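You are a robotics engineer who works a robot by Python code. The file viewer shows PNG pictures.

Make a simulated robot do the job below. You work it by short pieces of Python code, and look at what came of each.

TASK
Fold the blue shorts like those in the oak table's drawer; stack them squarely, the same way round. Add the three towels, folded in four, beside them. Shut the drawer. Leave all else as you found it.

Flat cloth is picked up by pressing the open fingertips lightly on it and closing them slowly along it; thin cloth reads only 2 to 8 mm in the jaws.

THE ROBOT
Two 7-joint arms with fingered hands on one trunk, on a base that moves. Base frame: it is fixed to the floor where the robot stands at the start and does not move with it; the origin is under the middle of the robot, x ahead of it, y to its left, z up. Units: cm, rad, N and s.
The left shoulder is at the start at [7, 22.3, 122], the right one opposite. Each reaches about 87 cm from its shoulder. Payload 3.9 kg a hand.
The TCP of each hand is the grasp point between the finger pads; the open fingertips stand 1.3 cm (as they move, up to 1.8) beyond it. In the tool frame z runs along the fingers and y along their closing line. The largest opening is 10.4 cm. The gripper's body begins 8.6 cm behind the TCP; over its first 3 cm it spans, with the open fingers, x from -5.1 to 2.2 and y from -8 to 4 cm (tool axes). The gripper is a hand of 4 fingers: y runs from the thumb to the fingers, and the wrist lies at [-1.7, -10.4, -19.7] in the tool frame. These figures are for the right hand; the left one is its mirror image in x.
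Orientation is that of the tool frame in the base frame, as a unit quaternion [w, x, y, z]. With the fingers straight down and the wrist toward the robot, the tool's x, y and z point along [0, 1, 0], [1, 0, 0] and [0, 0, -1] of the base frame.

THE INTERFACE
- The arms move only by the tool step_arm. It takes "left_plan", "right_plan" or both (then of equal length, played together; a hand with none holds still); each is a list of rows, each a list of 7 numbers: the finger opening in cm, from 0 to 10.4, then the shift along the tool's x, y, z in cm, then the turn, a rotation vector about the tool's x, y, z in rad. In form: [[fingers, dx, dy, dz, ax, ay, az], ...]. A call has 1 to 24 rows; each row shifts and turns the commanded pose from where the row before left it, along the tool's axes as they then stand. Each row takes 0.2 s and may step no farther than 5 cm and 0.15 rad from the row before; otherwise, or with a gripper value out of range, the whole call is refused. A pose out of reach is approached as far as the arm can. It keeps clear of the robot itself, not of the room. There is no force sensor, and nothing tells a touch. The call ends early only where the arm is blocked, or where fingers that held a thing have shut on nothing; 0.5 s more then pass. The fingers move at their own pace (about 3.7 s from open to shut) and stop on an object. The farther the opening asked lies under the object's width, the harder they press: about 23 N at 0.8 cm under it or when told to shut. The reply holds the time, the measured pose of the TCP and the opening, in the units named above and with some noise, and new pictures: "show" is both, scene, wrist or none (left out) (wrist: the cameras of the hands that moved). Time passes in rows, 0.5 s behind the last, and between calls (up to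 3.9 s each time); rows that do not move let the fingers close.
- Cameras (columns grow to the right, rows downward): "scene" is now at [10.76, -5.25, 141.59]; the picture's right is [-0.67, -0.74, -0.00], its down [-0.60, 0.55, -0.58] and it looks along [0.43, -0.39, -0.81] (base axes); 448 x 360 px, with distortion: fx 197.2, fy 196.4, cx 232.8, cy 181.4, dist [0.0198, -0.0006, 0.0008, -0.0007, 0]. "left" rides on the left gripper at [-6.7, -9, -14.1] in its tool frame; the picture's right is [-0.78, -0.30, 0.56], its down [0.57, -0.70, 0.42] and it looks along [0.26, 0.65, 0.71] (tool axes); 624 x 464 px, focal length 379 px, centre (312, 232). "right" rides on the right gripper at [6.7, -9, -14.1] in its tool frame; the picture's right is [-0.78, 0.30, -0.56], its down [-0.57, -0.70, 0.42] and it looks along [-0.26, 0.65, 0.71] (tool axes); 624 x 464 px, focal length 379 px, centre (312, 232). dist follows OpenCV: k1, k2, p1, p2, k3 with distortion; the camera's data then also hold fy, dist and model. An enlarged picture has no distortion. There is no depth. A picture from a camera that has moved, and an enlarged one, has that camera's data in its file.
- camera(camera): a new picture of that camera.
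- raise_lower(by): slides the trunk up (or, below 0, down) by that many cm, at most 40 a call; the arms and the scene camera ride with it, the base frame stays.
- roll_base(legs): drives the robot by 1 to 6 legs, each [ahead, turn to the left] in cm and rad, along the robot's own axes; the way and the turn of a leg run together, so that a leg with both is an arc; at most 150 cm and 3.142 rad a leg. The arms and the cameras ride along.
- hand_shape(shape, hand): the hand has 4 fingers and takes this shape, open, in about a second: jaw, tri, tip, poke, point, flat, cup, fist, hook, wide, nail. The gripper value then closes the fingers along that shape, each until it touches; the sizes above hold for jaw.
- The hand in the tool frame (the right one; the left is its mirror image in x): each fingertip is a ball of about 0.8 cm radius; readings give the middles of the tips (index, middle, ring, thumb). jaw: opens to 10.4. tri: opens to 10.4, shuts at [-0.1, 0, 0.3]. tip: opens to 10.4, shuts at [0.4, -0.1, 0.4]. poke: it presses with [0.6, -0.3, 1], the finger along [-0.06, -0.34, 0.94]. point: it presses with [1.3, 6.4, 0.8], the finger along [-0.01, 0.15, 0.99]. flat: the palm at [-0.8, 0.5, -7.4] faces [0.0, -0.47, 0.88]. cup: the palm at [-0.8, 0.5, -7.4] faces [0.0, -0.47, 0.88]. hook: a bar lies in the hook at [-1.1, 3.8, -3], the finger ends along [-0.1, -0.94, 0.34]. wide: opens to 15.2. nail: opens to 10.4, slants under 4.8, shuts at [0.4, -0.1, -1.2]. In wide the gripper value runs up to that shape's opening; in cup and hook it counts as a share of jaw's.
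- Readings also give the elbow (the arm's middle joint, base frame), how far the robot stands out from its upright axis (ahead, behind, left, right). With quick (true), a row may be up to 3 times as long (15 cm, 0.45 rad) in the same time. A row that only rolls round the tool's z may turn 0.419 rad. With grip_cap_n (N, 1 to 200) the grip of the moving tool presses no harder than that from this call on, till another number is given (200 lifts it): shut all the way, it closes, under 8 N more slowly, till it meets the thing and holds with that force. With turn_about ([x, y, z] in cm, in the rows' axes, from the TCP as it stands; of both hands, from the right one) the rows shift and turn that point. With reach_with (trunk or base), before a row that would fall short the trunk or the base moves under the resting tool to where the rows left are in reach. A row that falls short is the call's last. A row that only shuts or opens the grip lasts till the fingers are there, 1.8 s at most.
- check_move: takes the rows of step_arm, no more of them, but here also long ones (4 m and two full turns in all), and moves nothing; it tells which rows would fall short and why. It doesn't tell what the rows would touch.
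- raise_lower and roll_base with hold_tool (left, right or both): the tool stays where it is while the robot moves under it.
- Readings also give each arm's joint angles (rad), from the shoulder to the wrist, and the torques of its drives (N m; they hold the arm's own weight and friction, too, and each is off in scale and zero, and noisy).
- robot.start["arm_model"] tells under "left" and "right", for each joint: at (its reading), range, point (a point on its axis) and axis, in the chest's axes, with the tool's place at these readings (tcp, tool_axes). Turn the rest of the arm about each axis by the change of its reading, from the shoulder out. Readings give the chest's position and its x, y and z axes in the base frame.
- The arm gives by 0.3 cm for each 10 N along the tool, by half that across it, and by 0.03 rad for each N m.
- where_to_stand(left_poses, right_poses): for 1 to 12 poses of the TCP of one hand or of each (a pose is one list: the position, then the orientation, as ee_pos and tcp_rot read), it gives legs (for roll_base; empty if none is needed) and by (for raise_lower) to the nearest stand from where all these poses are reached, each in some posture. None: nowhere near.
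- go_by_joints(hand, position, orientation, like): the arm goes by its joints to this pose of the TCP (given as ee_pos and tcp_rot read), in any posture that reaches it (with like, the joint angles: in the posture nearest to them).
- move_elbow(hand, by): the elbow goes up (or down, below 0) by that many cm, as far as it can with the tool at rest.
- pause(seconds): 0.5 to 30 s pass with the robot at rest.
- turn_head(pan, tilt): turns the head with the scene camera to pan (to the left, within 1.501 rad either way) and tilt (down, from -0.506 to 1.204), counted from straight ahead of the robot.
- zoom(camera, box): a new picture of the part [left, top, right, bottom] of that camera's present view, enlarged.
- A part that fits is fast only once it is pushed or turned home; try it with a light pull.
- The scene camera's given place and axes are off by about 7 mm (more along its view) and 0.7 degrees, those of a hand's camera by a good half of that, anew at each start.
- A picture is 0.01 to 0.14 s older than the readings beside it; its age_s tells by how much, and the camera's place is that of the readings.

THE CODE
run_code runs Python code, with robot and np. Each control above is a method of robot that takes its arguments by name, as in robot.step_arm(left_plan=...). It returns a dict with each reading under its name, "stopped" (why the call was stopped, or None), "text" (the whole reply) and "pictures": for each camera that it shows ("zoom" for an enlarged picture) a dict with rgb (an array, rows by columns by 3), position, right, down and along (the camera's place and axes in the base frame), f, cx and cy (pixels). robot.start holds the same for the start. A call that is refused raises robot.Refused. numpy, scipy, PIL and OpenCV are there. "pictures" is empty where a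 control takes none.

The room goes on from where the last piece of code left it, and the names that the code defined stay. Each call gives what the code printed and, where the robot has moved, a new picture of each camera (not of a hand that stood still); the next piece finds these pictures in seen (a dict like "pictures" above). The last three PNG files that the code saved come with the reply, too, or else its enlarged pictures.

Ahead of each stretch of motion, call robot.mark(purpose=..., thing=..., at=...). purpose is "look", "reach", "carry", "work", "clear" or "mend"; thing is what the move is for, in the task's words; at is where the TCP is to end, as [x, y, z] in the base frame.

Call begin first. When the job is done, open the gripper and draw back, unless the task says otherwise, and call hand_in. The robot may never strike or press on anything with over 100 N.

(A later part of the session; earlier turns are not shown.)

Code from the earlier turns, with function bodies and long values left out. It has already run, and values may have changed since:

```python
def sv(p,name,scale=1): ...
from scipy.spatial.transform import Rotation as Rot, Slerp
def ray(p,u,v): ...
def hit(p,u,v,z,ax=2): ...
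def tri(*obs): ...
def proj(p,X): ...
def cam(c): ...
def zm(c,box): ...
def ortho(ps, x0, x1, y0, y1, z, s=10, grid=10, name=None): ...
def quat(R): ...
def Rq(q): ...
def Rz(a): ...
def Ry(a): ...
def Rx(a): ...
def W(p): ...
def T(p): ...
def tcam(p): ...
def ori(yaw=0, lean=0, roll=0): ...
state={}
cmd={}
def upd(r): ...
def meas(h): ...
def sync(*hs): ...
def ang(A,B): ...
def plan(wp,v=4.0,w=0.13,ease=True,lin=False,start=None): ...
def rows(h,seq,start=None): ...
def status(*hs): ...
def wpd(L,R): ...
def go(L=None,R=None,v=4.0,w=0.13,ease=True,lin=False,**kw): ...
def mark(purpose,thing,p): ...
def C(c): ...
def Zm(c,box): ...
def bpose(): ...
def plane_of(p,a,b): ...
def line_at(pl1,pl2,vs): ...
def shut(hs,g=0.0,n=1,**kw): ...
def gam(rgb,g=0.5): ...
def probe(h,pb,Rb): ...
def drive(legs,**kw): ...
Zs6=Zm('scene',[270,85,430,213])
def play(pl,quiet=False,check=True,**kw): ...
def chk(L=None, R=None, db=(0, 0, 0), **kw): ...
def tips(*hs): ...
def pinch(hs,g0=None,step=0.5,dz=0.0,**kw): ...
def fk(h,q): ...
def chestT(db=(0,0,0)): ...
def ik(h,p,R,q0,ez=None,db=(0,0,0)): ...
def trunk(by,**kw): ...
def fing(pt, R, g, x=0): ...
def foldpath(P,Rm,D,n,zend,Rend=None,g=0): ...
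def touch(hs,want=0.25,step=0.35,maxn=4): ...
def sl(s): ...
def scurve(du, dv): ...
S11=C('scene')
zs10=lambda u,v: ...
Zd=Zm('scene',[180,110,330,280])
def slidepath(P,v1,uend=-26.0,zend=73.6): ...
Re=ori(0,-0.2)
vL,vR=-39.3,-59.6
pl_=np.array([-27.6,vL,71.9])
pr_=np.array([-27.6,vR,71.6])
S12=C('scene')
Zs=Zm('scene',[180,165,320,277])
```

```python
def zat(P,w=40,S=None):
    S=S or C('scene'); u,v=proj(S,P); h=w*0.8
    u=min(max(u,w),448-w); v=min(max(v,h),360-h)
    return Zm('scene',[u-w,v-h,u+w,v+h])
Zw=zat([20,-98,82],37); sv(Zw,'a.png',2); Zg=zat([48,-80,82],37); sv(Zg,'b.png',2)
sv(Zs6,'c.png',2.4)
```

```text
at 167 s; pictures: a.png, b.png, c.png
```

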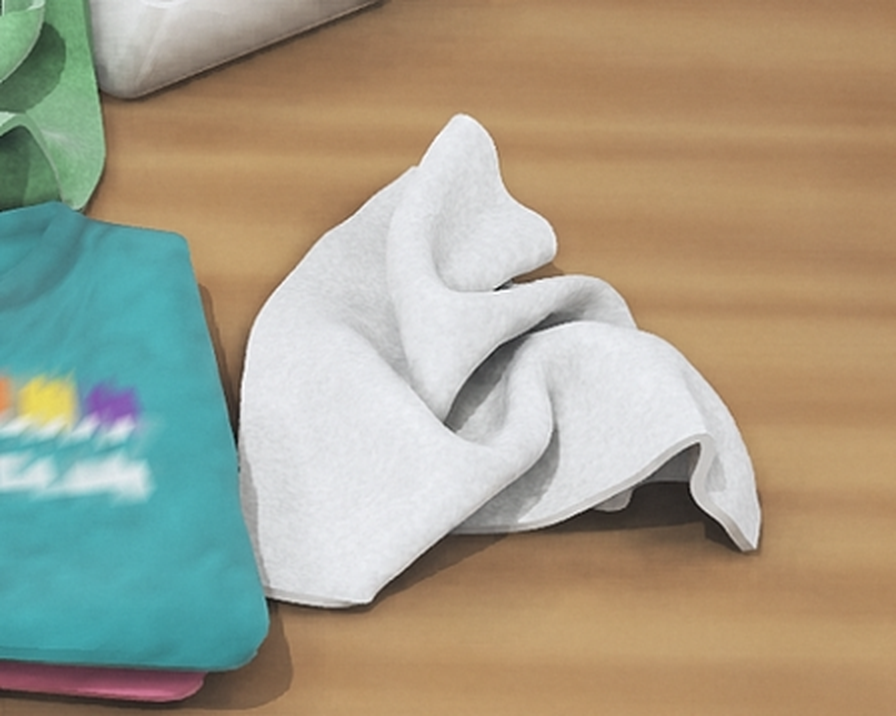

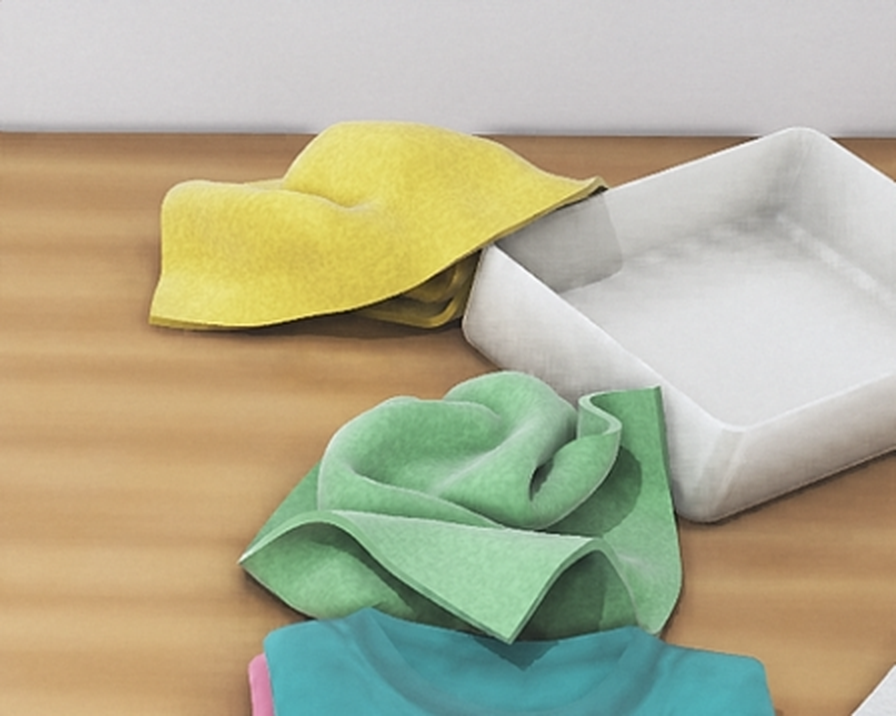

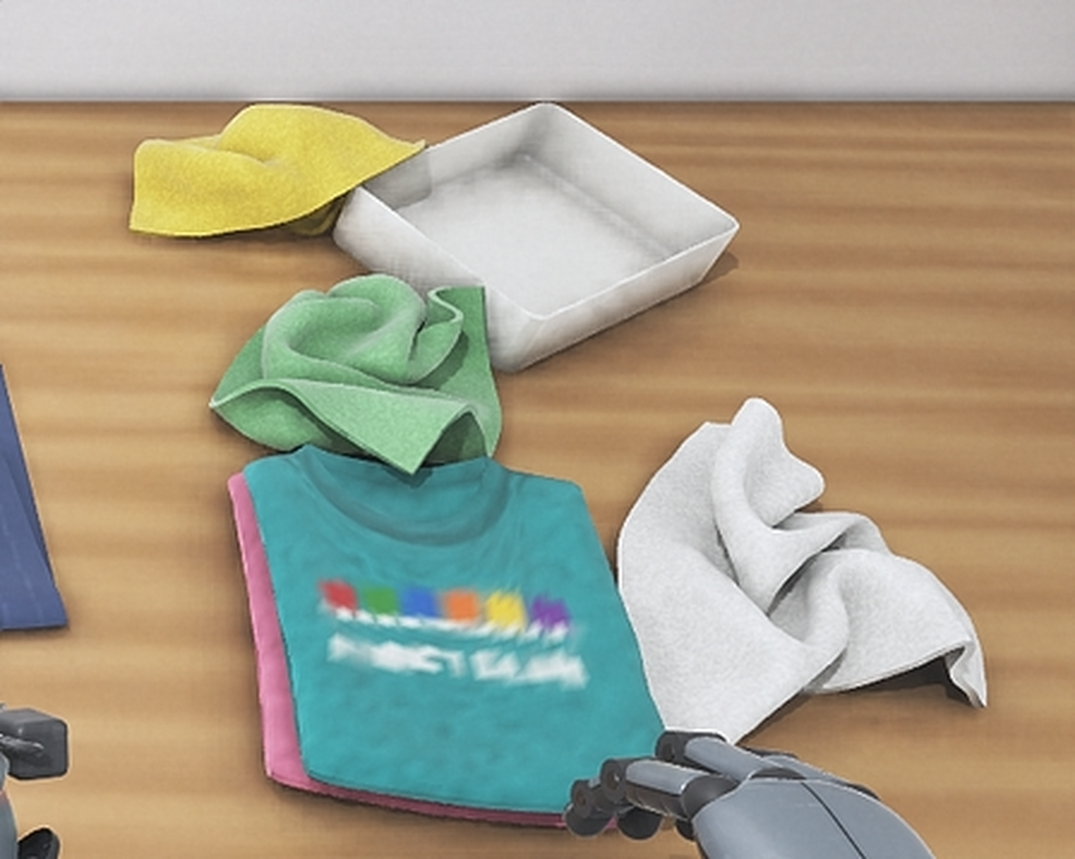

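```python
mark('reach','white towel',[12,-106,84])
drive([[19,0]])
S13=C('scene'); Zw2=zat([20,-98,82],37,S13); sv(Zw2,'a.png',2)
print(hit(Zw,755/2,548/2,80.3),hit(Zw,268/2,595/2,80.5))
ortho([S13,Zw2],0,45,-120,-78,80.5,s=20,grid=5,name='b.png');
```

```text
base [-43.12 -48.05   0.01] stopped None []
[  12.12 -107.26   80.3 ] [  9.55 -88.3   80.5 ]
at 169 s; pictures: scene, right, left, a.png, b.png
```

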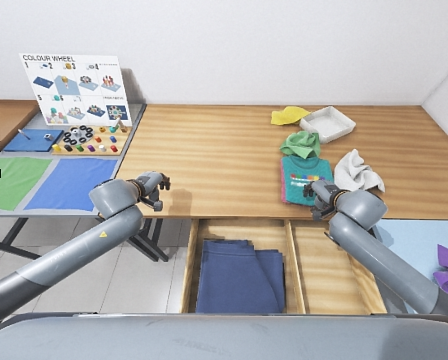

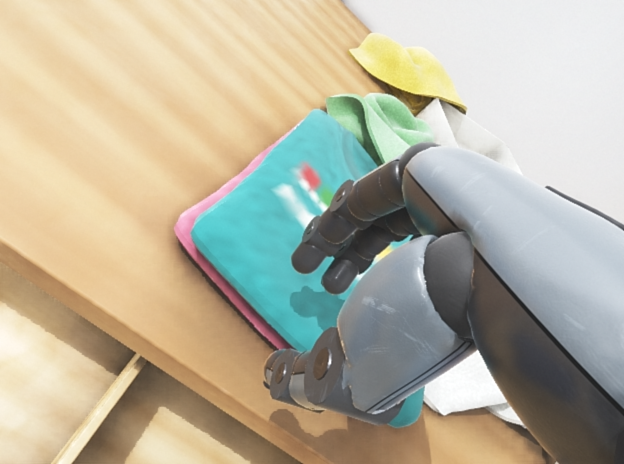

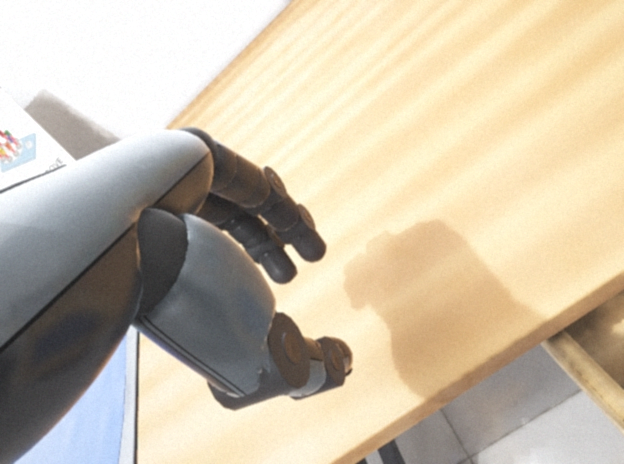

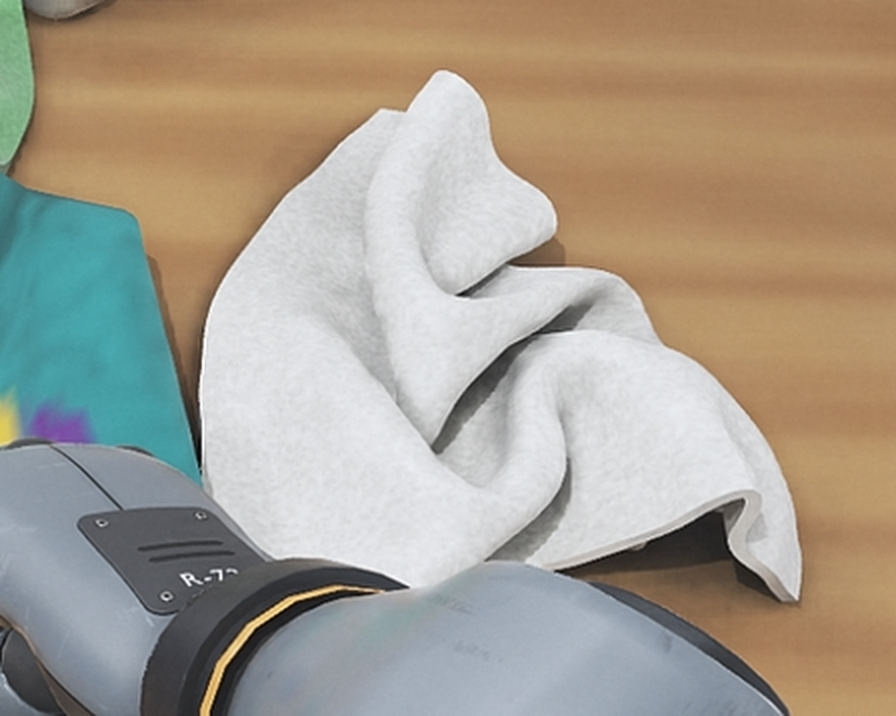

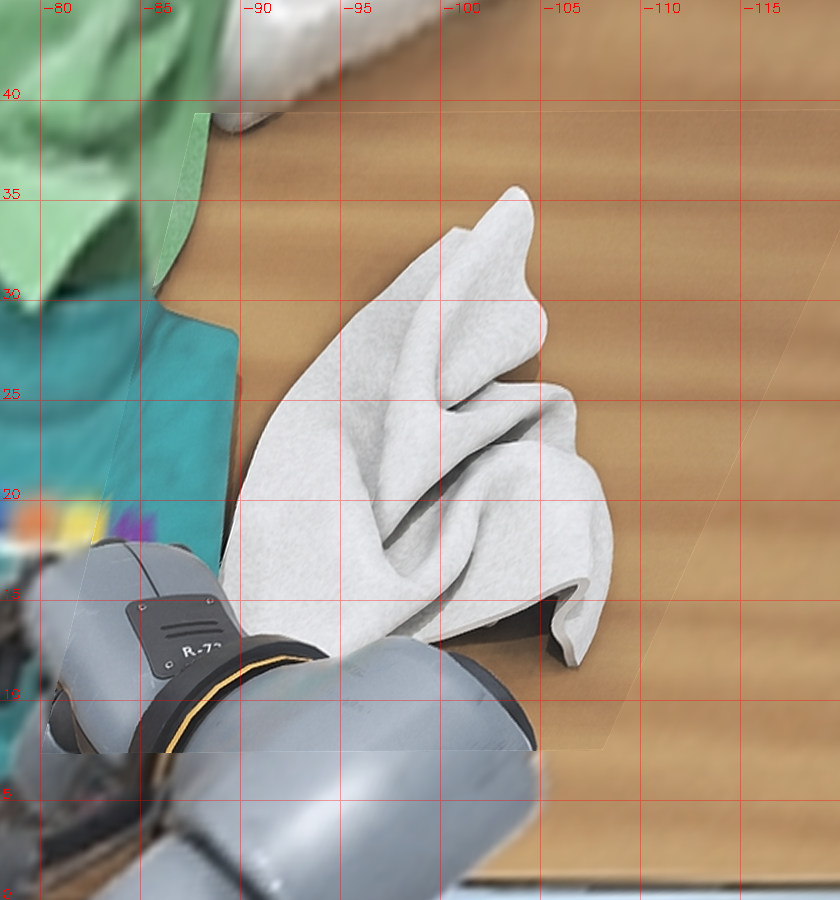

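```python
PR=np.array([11.2,-91.0,81.3]); RG=ori(0.0,0.06)
mark('reach','white towel',PR)
go(R=[([7,-86,89],ori(0.05,0.06),4.2),(PR+[-0.3,-0.5,4.5],RG,4.2)],v=[4,2.5])
Rc=C('right'); sv(Rc,'a.png',1.5); ortho([Rc],2,28,-102,-78,80.3,s=30,grid=2,name='b.png');
```

```text
right at [ 10.83 -91.47  85.9 ] err [-0.07  0.03  0.1 ] aerr 0.007 gap 4.1 q [-0.08  1.09 -0.3   1.78  0.69 -0.68  0.49] tq [ 8.38  9.92  8.96  3.93 -1.08  0.89  0.1 ]
at 171 s; pictures: scene, right, a.png, b.png
```

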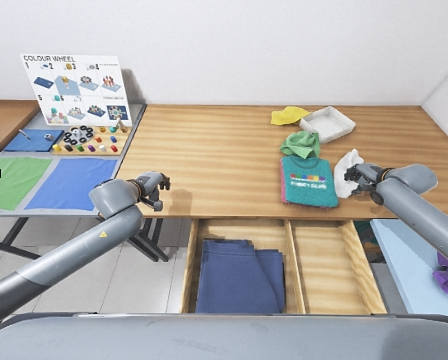

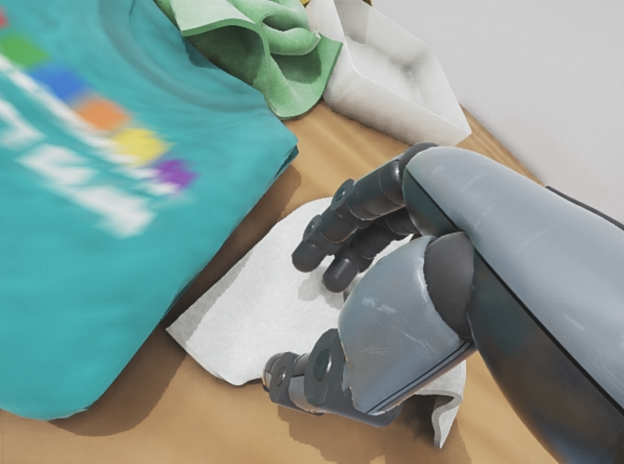

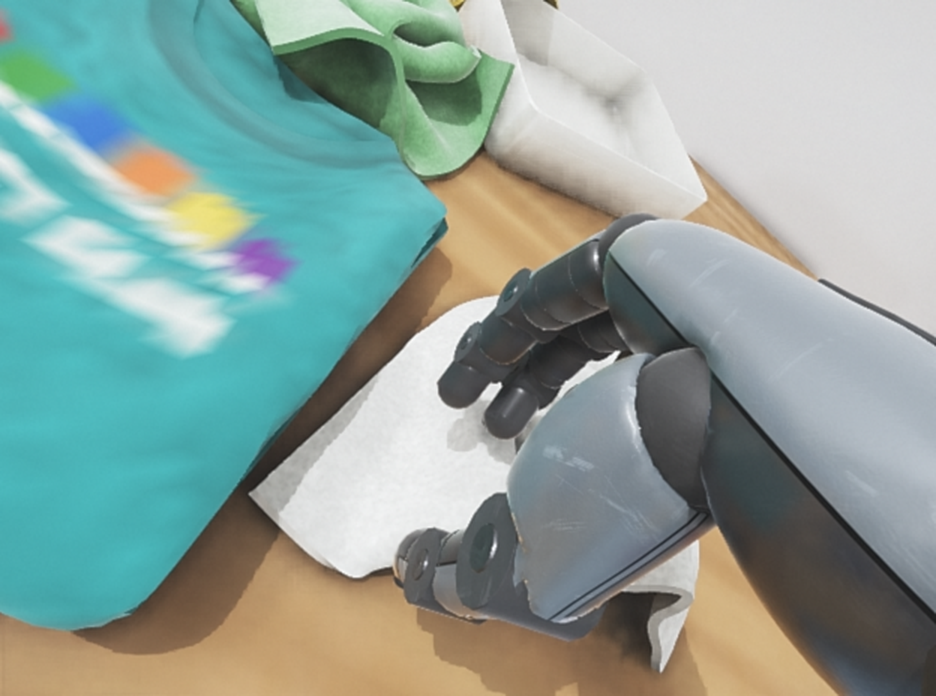

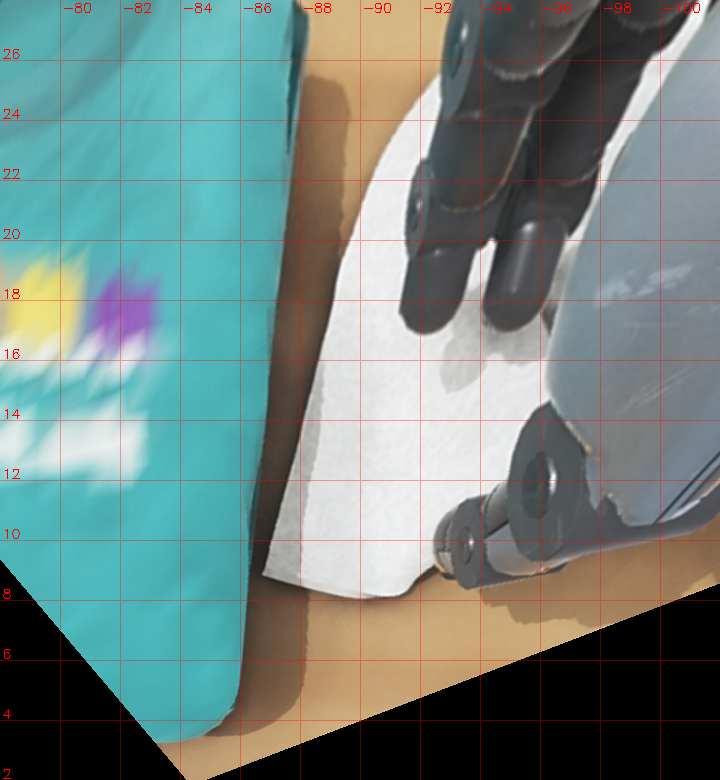

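```python
PR=np.array([10.2,-89.9,81.05])
go(R=[(PR,RG,4.2)],v=1.3,quiet=True); touch('right')
mark('carry','white towel',[25,-52,112])
pinch('right')
go(R=[(PR+[0.5,-1,7],ori(0,0.15),0)],v=1.8)
Rc=C('right'); sv(Rc,'a.png',1.5); Zq=zat([15,-95,85],45); sv(Zq,'b.png',2)
```

```text
right at [ 10.13 -89.93  81.34] err [-0.07 -0.03  0.29] aerr 0.006 gap 4.13 q [-0.08  0.98 -0.36  1.7   0.56 -0.63  0.5 ] tq [ 7.62  8.66  6.55  3.96 -0.67  0.6   0.06]
right tips z [81.13 81.05 81.37 80.82] tool [[0.96, 2.8, 0.38], [-1.05, 2.98, 0.47], [-3.17, 2.87, 0.14], [0.03, -3.08, 0.33]]
right at [ 10.09 -89.84  81.32] err [-0.11  0.06  0.27] aerr 0.006 gap 1.0 q [-0.08  0.98 -0.36  1.71  0.56 -0.62  0.5 ] tq [ 7.02  9.71  7.01  3.83 -0.71  0.39  0.  ]
right at [ 10.53 -90.89  88.15] err [-0.17  0.01  0.1 ] aerr 0.003 gap 0.32 q [-0.17  1.08 -0.23  1.86  0.58 -0.62  0.56] tq [ 8.56 10.3   8.62  4.07 -0.96  0.8   0.04]
at 177 s; pictures: scene, right, a.png, b.png
```

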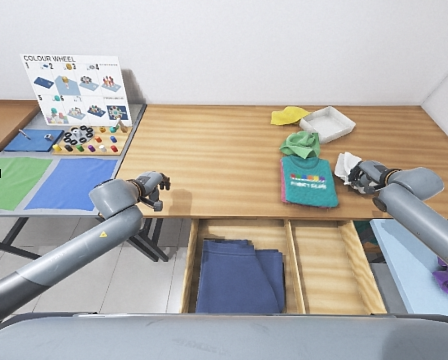

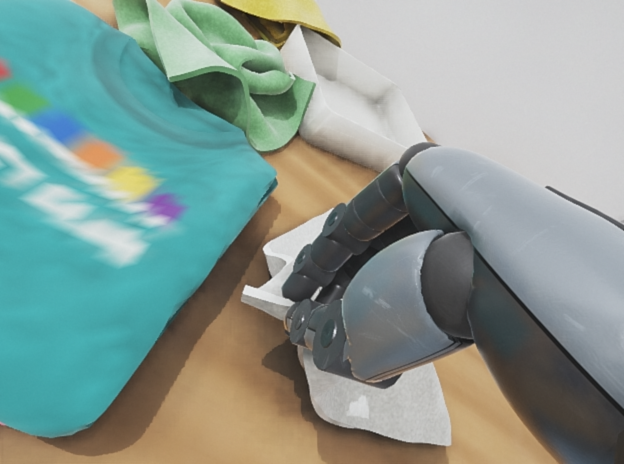

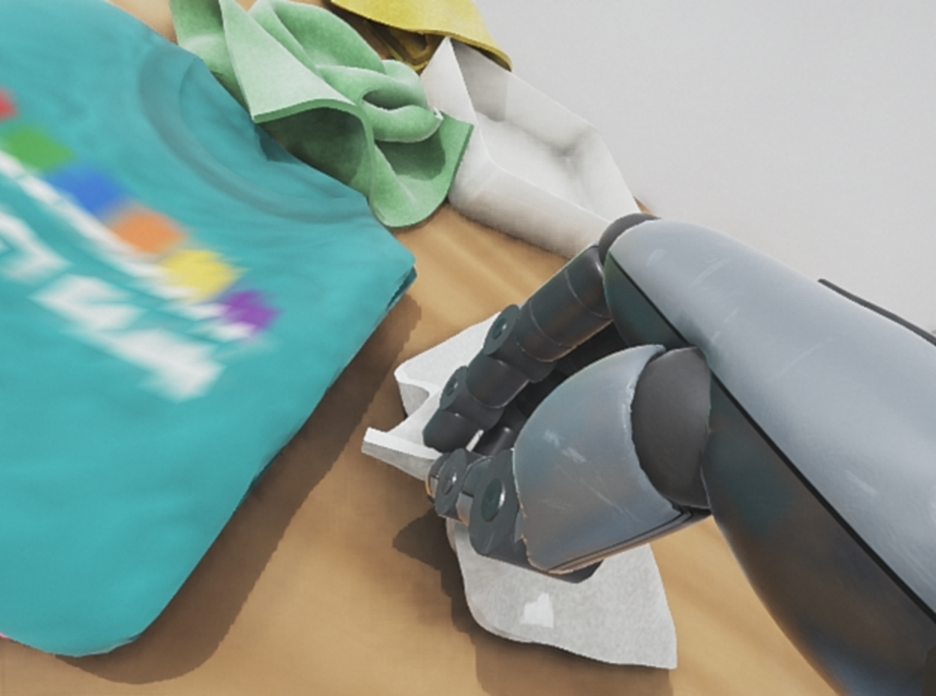

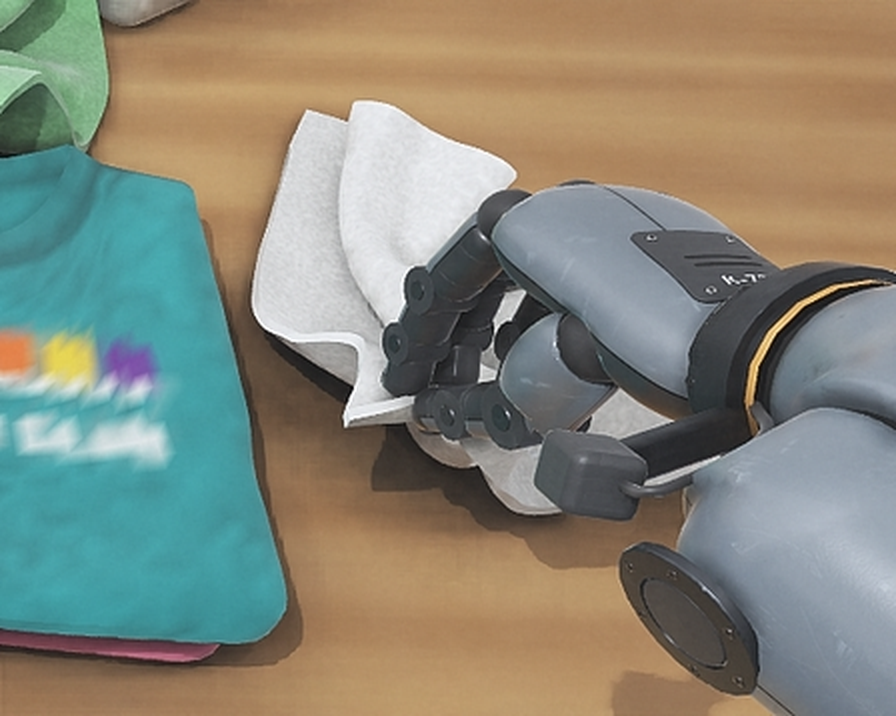

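```python
R_=[([14,-95,105],ori(-0.1,0.35),0),([18,-92,121],ori(-0.1,0.6),0),([22,-70,123],ori(0,0.65),0),([24,-52,122],ori(0.15,0.65),0)]
chk(R=R_); go(R=R_,v=3.5)
S14=C('scene'); Zq=zat([24,-52,103],60,S14); sv(Zq,'b.png',2)
```

```text
20 rows; ['every row is in reach']
right at [ 23.76 -51.99 122.13] err [-0.24  0.01  0.13] aerr 0.004 gap 0.27 q [ 0.9   0.71 -0.78  1.97  0.1  -1.22  1.08] tq [16.48  2.28  8.68  3.   -1.42  0.82  0.1 ]
at 183 s; pictures: scene, right, b.png
```

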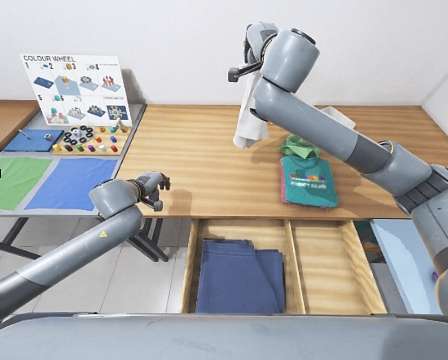

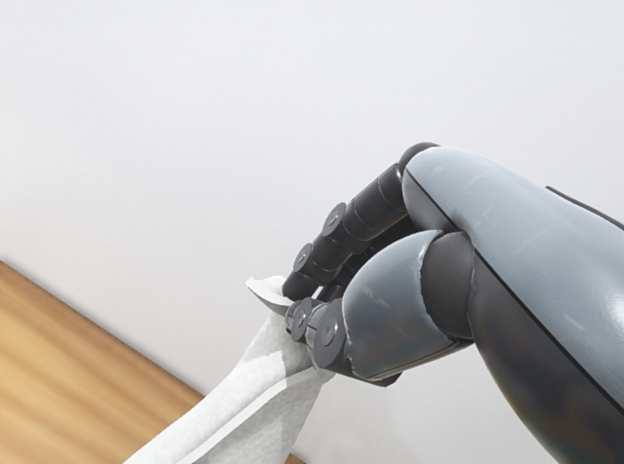

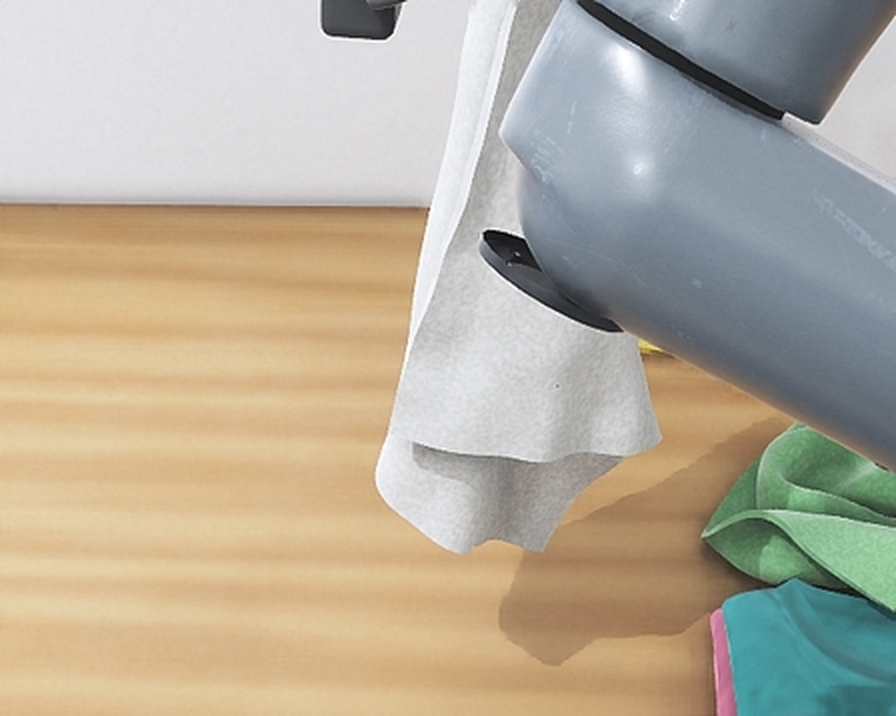

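```python
for z in (93,96,99): print(hit(Zq,410/2,442/2,z))
print('bottom',hit(Zq,543/2,551/2,24,0))
OLs=ori(0,0.1,-1.25); print(OLs)
pre=np.array([20,-35,98.0])
chk(L=[(pre,OLs,4)])
mark('reach','white towel',[22,-47,96])
go(L=[(pre,OLs,4)])
Lc=C('left'); sv(Lc,'a.png',1.5); S14=C('scene'); Zq=zat([24,-49,98],40,S14); sv(Zq,'b.png',2)
```

```text
[ 29.83 -50.37  93.  ]
[ 26.45 -50.23  96.  ]
[ 23.07 -50.09  99.  ]
bottom [ 24.   -57.29  90.79]
[[ 0.09  1.    0.03]
 [ 0.32  0.   -0.95]
 [-0.94  0.1  -0.31]]
11 rows; ['every row is in reach']
left at [ 19.86 -34.99  98.17] err [-0.14  0.01  0.17] aerr 0.004 gap 4.08 q [ 0.31  0.73 -0.36  1.61  1.88 -0.56  0.17] tq [13.45  6.34  6.69  6.95  0.04  0.57 -0.04]
at 191 s; pictures: scene, left, a.png, b.png
```

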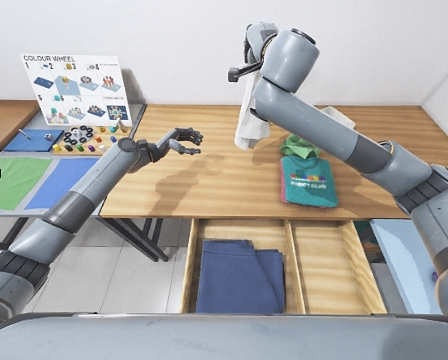

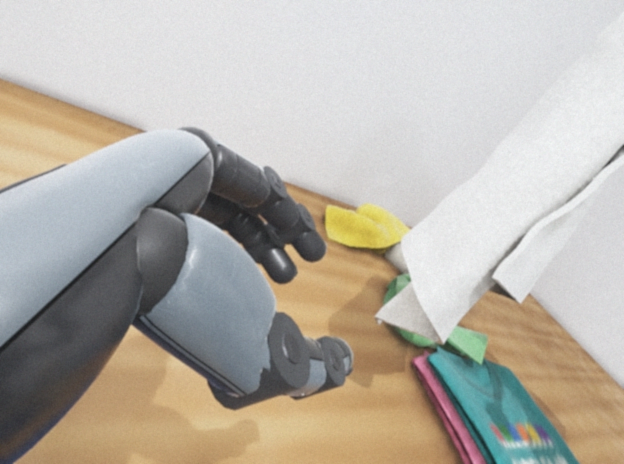

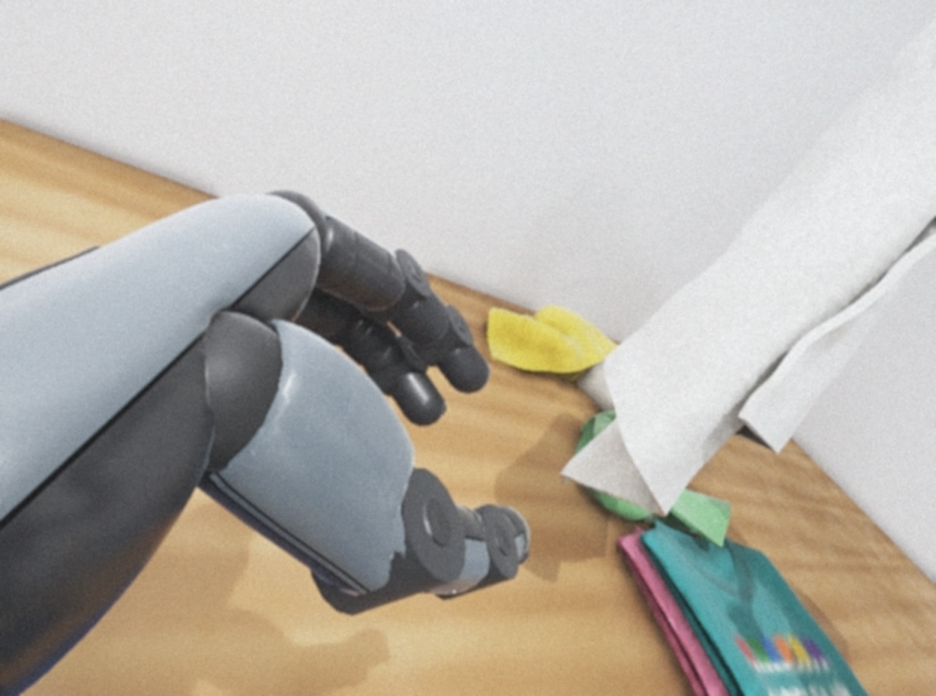

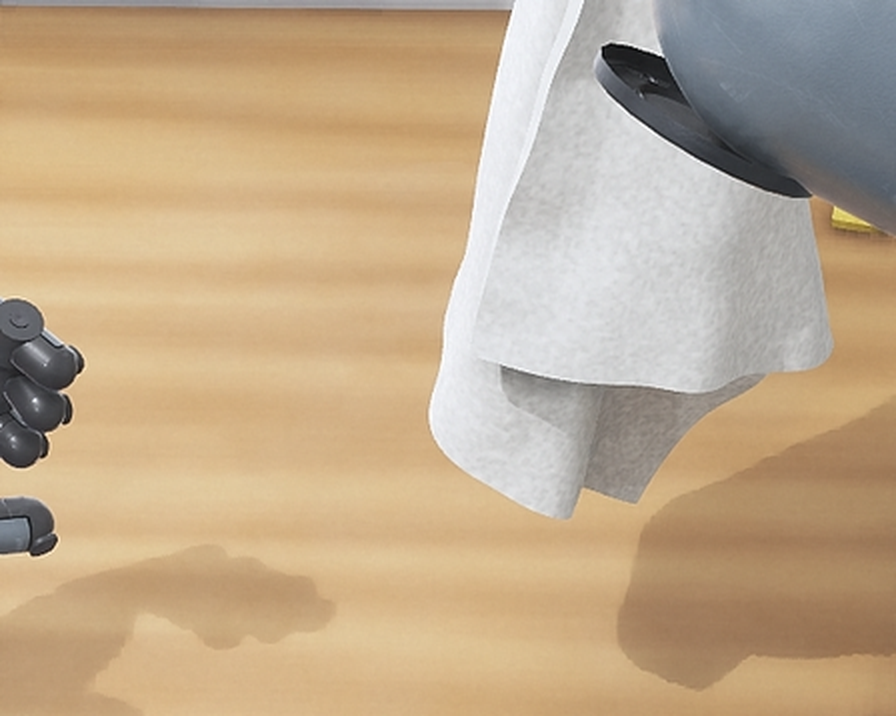

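```python
Zl=Zm('left',[370,180,580,360]); sv(Zl,'a.png',1.5)
q=lambda u,v:(Zq,u/2,v/2); l=lambda u,v:(Lc,u/1.5,v/1.5)
print('W2',tri(q(474,353),l(740,415)))
print('turn',tri(q(832,358),l(778,450)))
print('W3',tri(q(572,518),l(665,514)))
print('W4',tri(q(637,503),l(562,472)))
print('bulge',tri(q(430,425),l(606,365)))
p,R=meas('left')
for t in state['left_fingertips']: print(proj(Zq,p+R@t)*2,proj(Lc,p+R@t)*1.5)
```

```text
W2 (array([ 21.33, -49.45, 101.29]), [0.31, 0.31])
turn (array([ 23.55, -60.95,  98.83]), [0.05, 0.05])
W3 (array([ 21.89, -52.95,  93.64]), [0.29, 0.29])
W4 (array([ 30.22, -56.1 ,  86.86]), [0.9, 0.9])
bulge (array([ 25.66, -47.62,  97.14]), [2.47, 2.47])
[ 31.94 365.66] [473.17 379.62]
[ 22.58 403.3 ] [429.59 408.63]
[ -1.77 444.92] [378.22 439.63]
[  3.72 521.76] [505.67 540.12]
at 191 s; pictures: a.png
```

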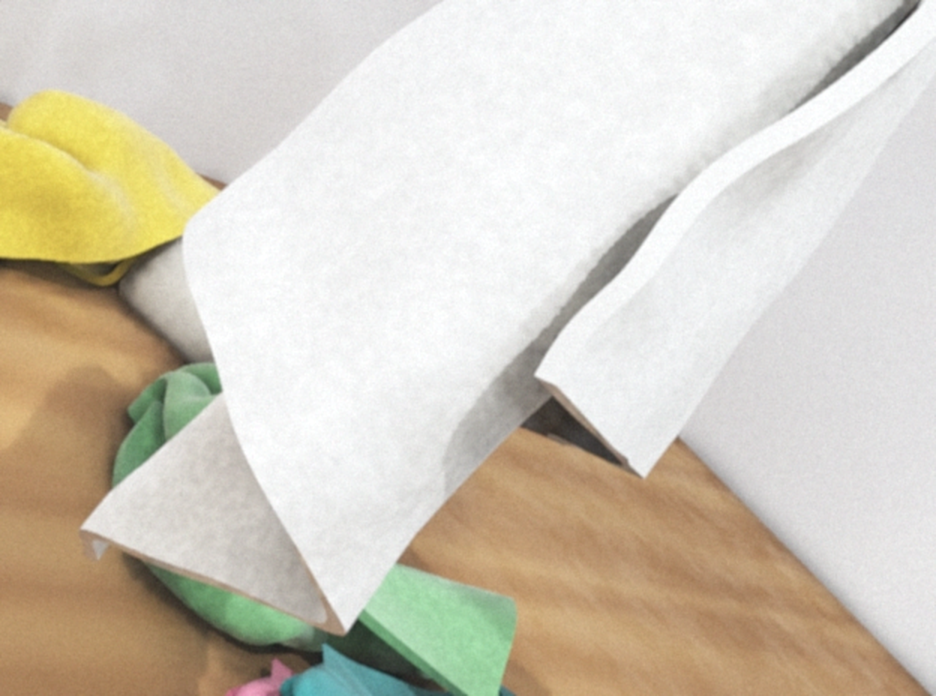

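```python
OLs=ori(0.4,0.0,-1.3); PLg=np.array([21.3,-51.0,103.3])
go(L=[(PLg-5*OLs[:,2],OLs,3.0),(PLg,OLs,3.0)],v=[3,1.2])
Zl=Zm('left',[210,160,450,400]); sv(Zl,'a.png',1.4); Zq=zat([22,-49,102],37); sv(Zq,'b.png',2)
```

```text
left at [ 21.13 -50.98 103.37] err [-0.17  0.02  0.07] aerr 0.005 gap 2.89 q [ 0.23  0.17 -0.53  1.73  0.01 -0.49  1.67] tq [12.25 -2.66  2.33  9.34 -1.11  0.99 -0.05]
at 195 s; pictures: scene, left, a.png, b.png
```

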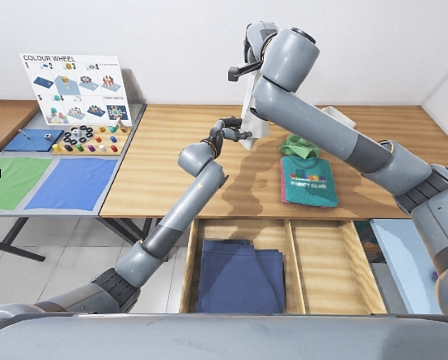

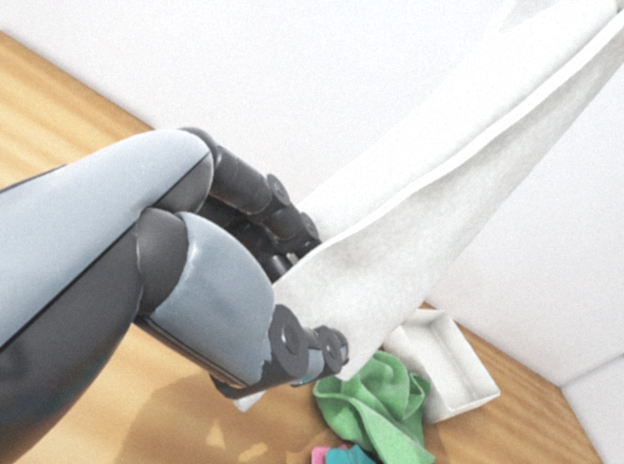

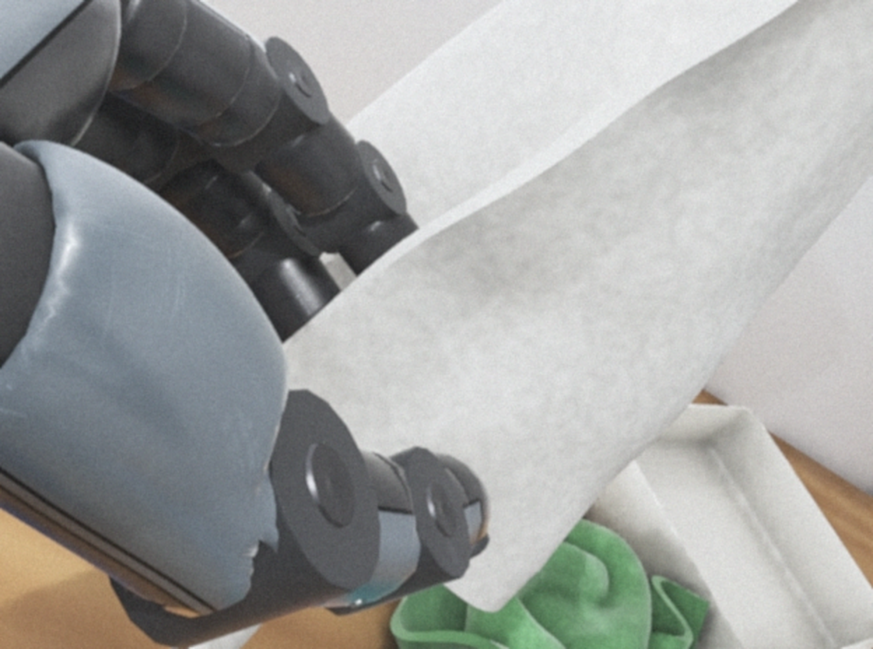

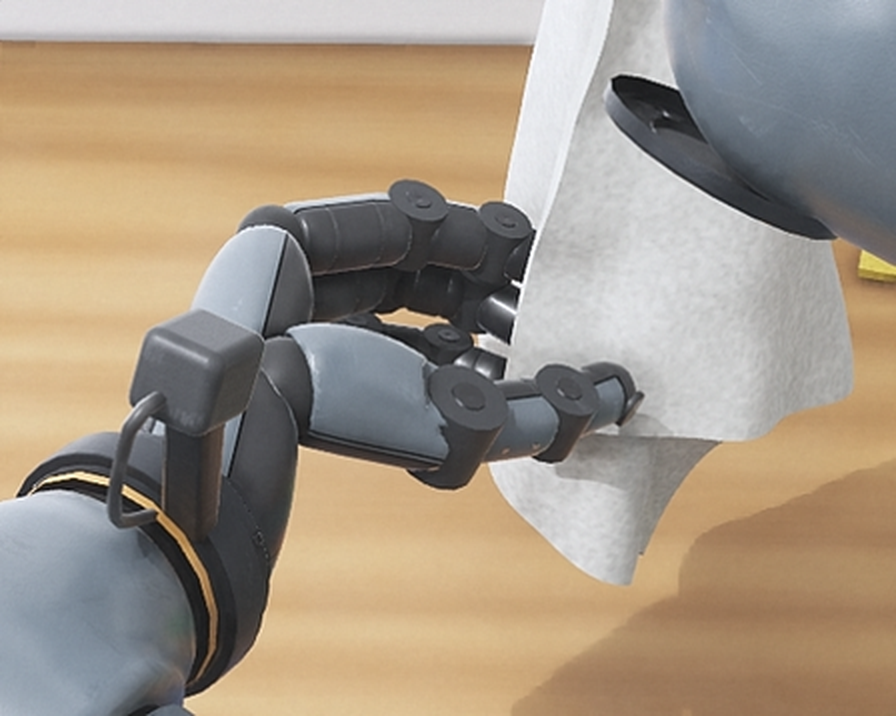

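```python
mark('work','white towel',[27,-30.5,110])
shut('left')
def level(mid1,dist1,RL1,RR1,n=3,slack=0.8):
    a,b=cmd['left'][0],cmd['right'][0]; m0=(a+b)/2; d0=a-b; l0=np.linalg.norm(d0); d0=d0/l0; d1=np.array([0,1.,0]); om=np.arccos(np.clip(d0@d1,-1,1))
    L_=[];R_=[]
    for s in np.arange(1,n+1)/n:
        d=(np.sin((1-s)*om)*d0+np.sin(s*om)*d1)/np.sin(om); l=l0+(dist1-l0)*s-(slack if s<1 else 0); m=m0+(np.array(mid1)-m0)*s
        L_.append((m+d*l/2,Slerp([0,1],Rot.from_matrix([cmd['left'][1],RL1]))(s).as_matrix(),0)); R_.append((m-d*l/2,Slerp([0,1],Rot.from_matrix([cmd['right'][1],RR1]))(s).as_matrix(),0))
    return L_,R_
L_,R_=level([26,-40,109],19.0,ori(-0.15,0.5,-0.2),ori(0.15,0.5,0.1))
chk(L=L_,R=R_); go(L=L_,R=R_,v=3)
S15=C('scene'); Zq=zat([26,-40,97],60,S15); sv(Zq,'b.png',2)
```

```text
left at [ 21.12 -51.   103.38] err [-0.18  0.    0.08] aerr 0.005 gap 0.0 q [ 0.23  0.17 -0.53  1.73  0.01 -0.49  1.67] tq [12.26 -2.23  2.34  9.11 -1.01  1.08 -0.07]
11 rows; ['every row is in reach']
left at [ 25.81 -30.45 109.13] err [-0.19  0.05  0.13] aerr 0.004 gap 0.0 q [ 0.65  1.09 -0.78  1.89  0.4  -0.62  1.1 ] tq [14.78  8.09  9.94  3.05 -1.26  0.45  0.01]
right at [ 25.87 -49.44 109.13] err [-0.13  0.06  0.13] aerr 0.006 gap 0.27 q [ 0.79  0.61 -0.86  1.77  0.07 -1.01  1.13] tq [16.96  3.18  9.25  3.94 -1.38  0.43 -0.09]
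at 201 s; pictures: scene, right, left, b.png
```

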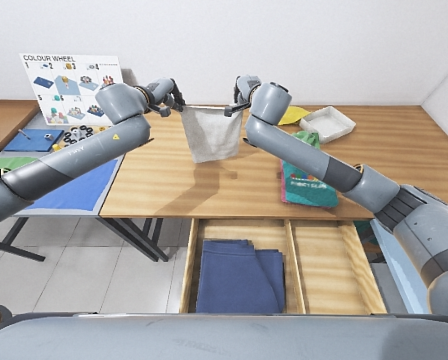

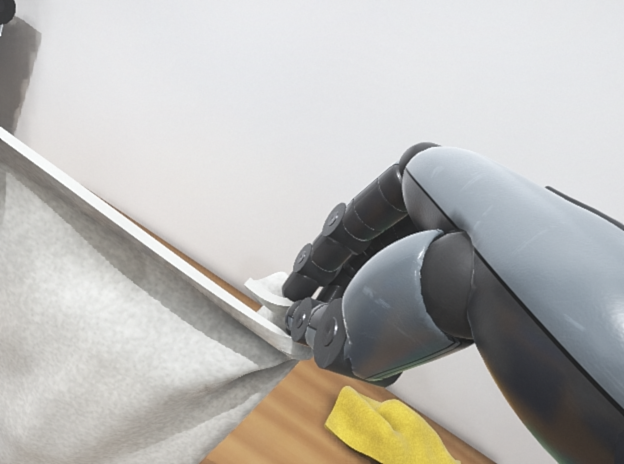

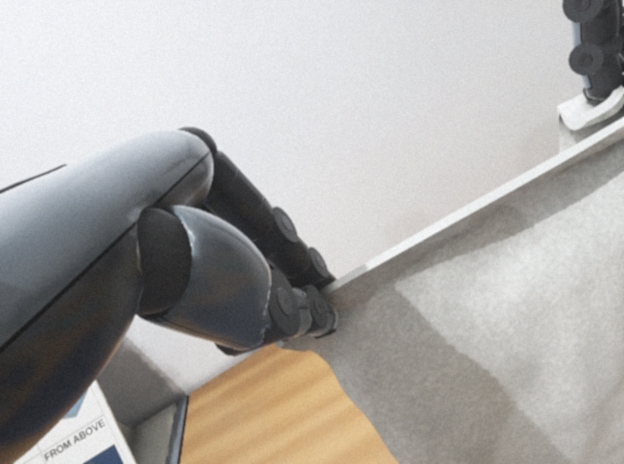

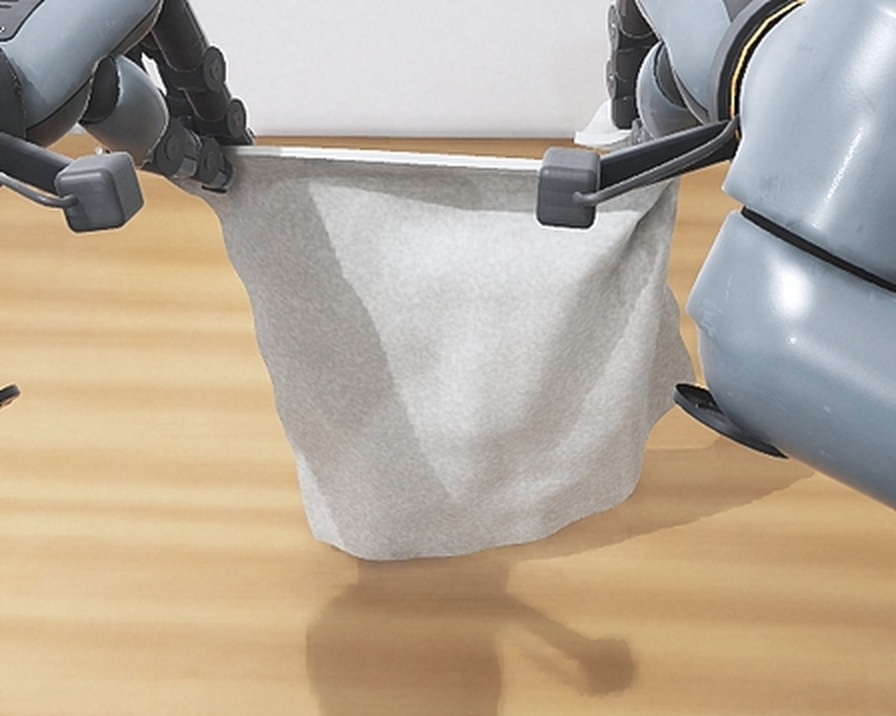

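```python
for yw,ro in ((-1.4,0),(-1.2,0),(-1.2,0.3),(-0.9,0),(-0.9,0.3),(-0.6,0)):
    print(yw,ro,end=' ')
    chk(L=[([27,-30,107],ori(-0.15,0.4,-0.35),0),([16,-30,93],ori(-0.15,0.4,-0.35),0),([6,-30,83.5],ori(-0.15,0.4,-0.35),0)],
        R=[([27,-51,107],ori(yw,0,ro),0),([16,-51,93],ori(yw,0,ro),0),([6,-51,83.5],ori(yw,0,ro),0)])
```

```text
-1.4 0 23 rows; ['every row is in reach']
-1.2 0 21 rows; ['every row is in reach']
-1.2 0.3 21 rows; ['every row is in reach']
-0.9 0 19 rows; ['every row is in reach']
-0.9 0.3 19 rows; ['every row is in reach']
-0.6 0 17 rows; ['every row is in reach']
at 205 s; pictures: scene
```

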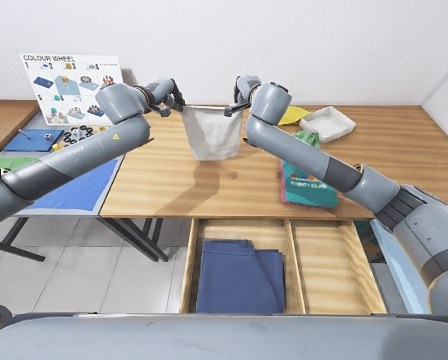

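```python
OLh=ori(-0.15,0.4,-0.35); ORh=ori(-1.35,0,0)
go(L=[([27,-30,107.5],OLh,0)],R=[([28,-50.6,107.5],ORh,0)],v=3,w=0.145)
S15=C('scene'); Zq=zat([26,-40,95],60,S15); sv(Zq,'b.png',2)
```

```text
left at [ 26.86 -29.97 107.57] err [-0.14  0.03  0.07] aerr 0.007 gap 0.0 q [ 0.76  1.14 -0.88  1.79  0.74 -0.47  1.  ] tq [16.43  8.44  9.96  2.26 -1.05  0.71 -0.03]
right at [ 27.85 -50.58 107.69] err [-0.15  0.02  0.19] aerr 0.033 gap 0.14 q [ 1.61 -0.06 -1.35  0.34  1.02 -1.76  2.  ] tq [20.54  6.53  2.46 -0.73 -1.57 -0.32  0.03]
at 209 s; pictures: scene, right, left, b.png
```

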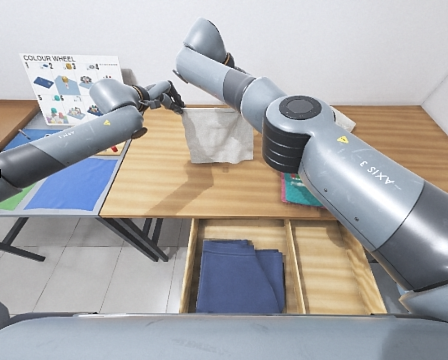

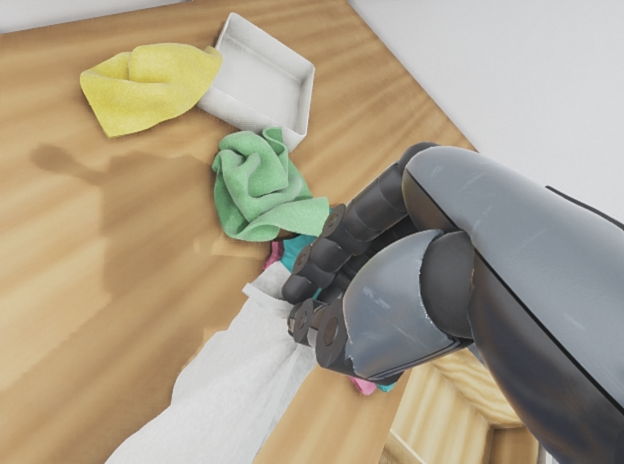

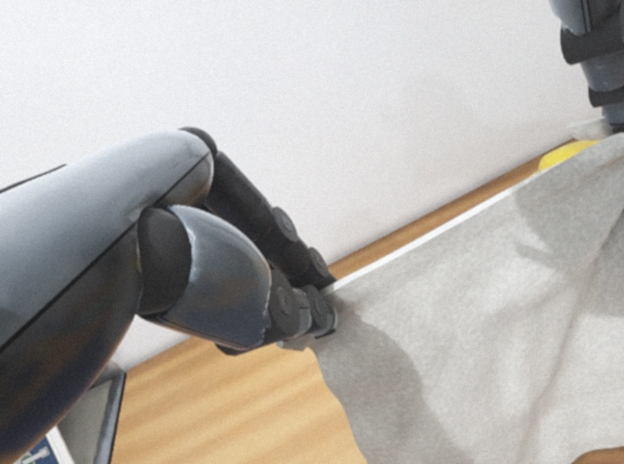

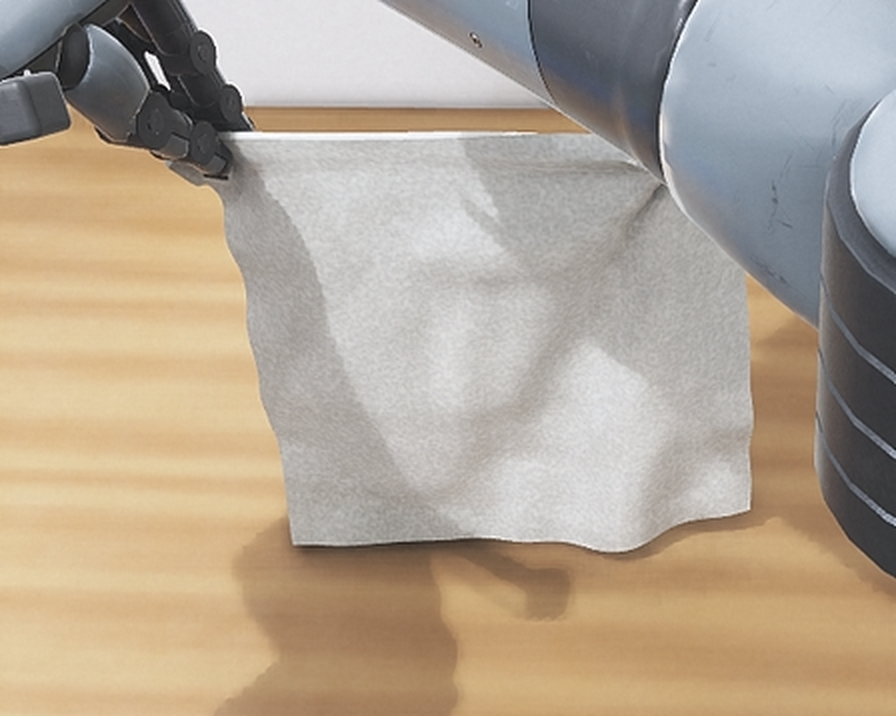

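```python
Rv=C('right'); Zv=Zm('right',[60,0,360,260]); sv(Zv,'a.png',1.8)
for z in (80.3,81.5,83): print(hit(Zq,292/2,545/2,z),hit(Zq,750/2,511/2,z))
print(hit(Zq,225/2,133/2,107.5), hit(Zq,175/2,175/2,27,0))
```

```text
[ 26.58 -29.24  80.3 ] [ 29.45 -56.47  80.3 ]
[ 25.54 -29.58  81.5 ] [ 28.36 -56.31  81.5 ]
[ 24.25 -30.    83.  ] [ 27.   -56.12  83.  ]
[ 27.12 -30.86 107.5 ] [ 27.   -28.17 105.41]
at 212 s; pictures: a.png
```

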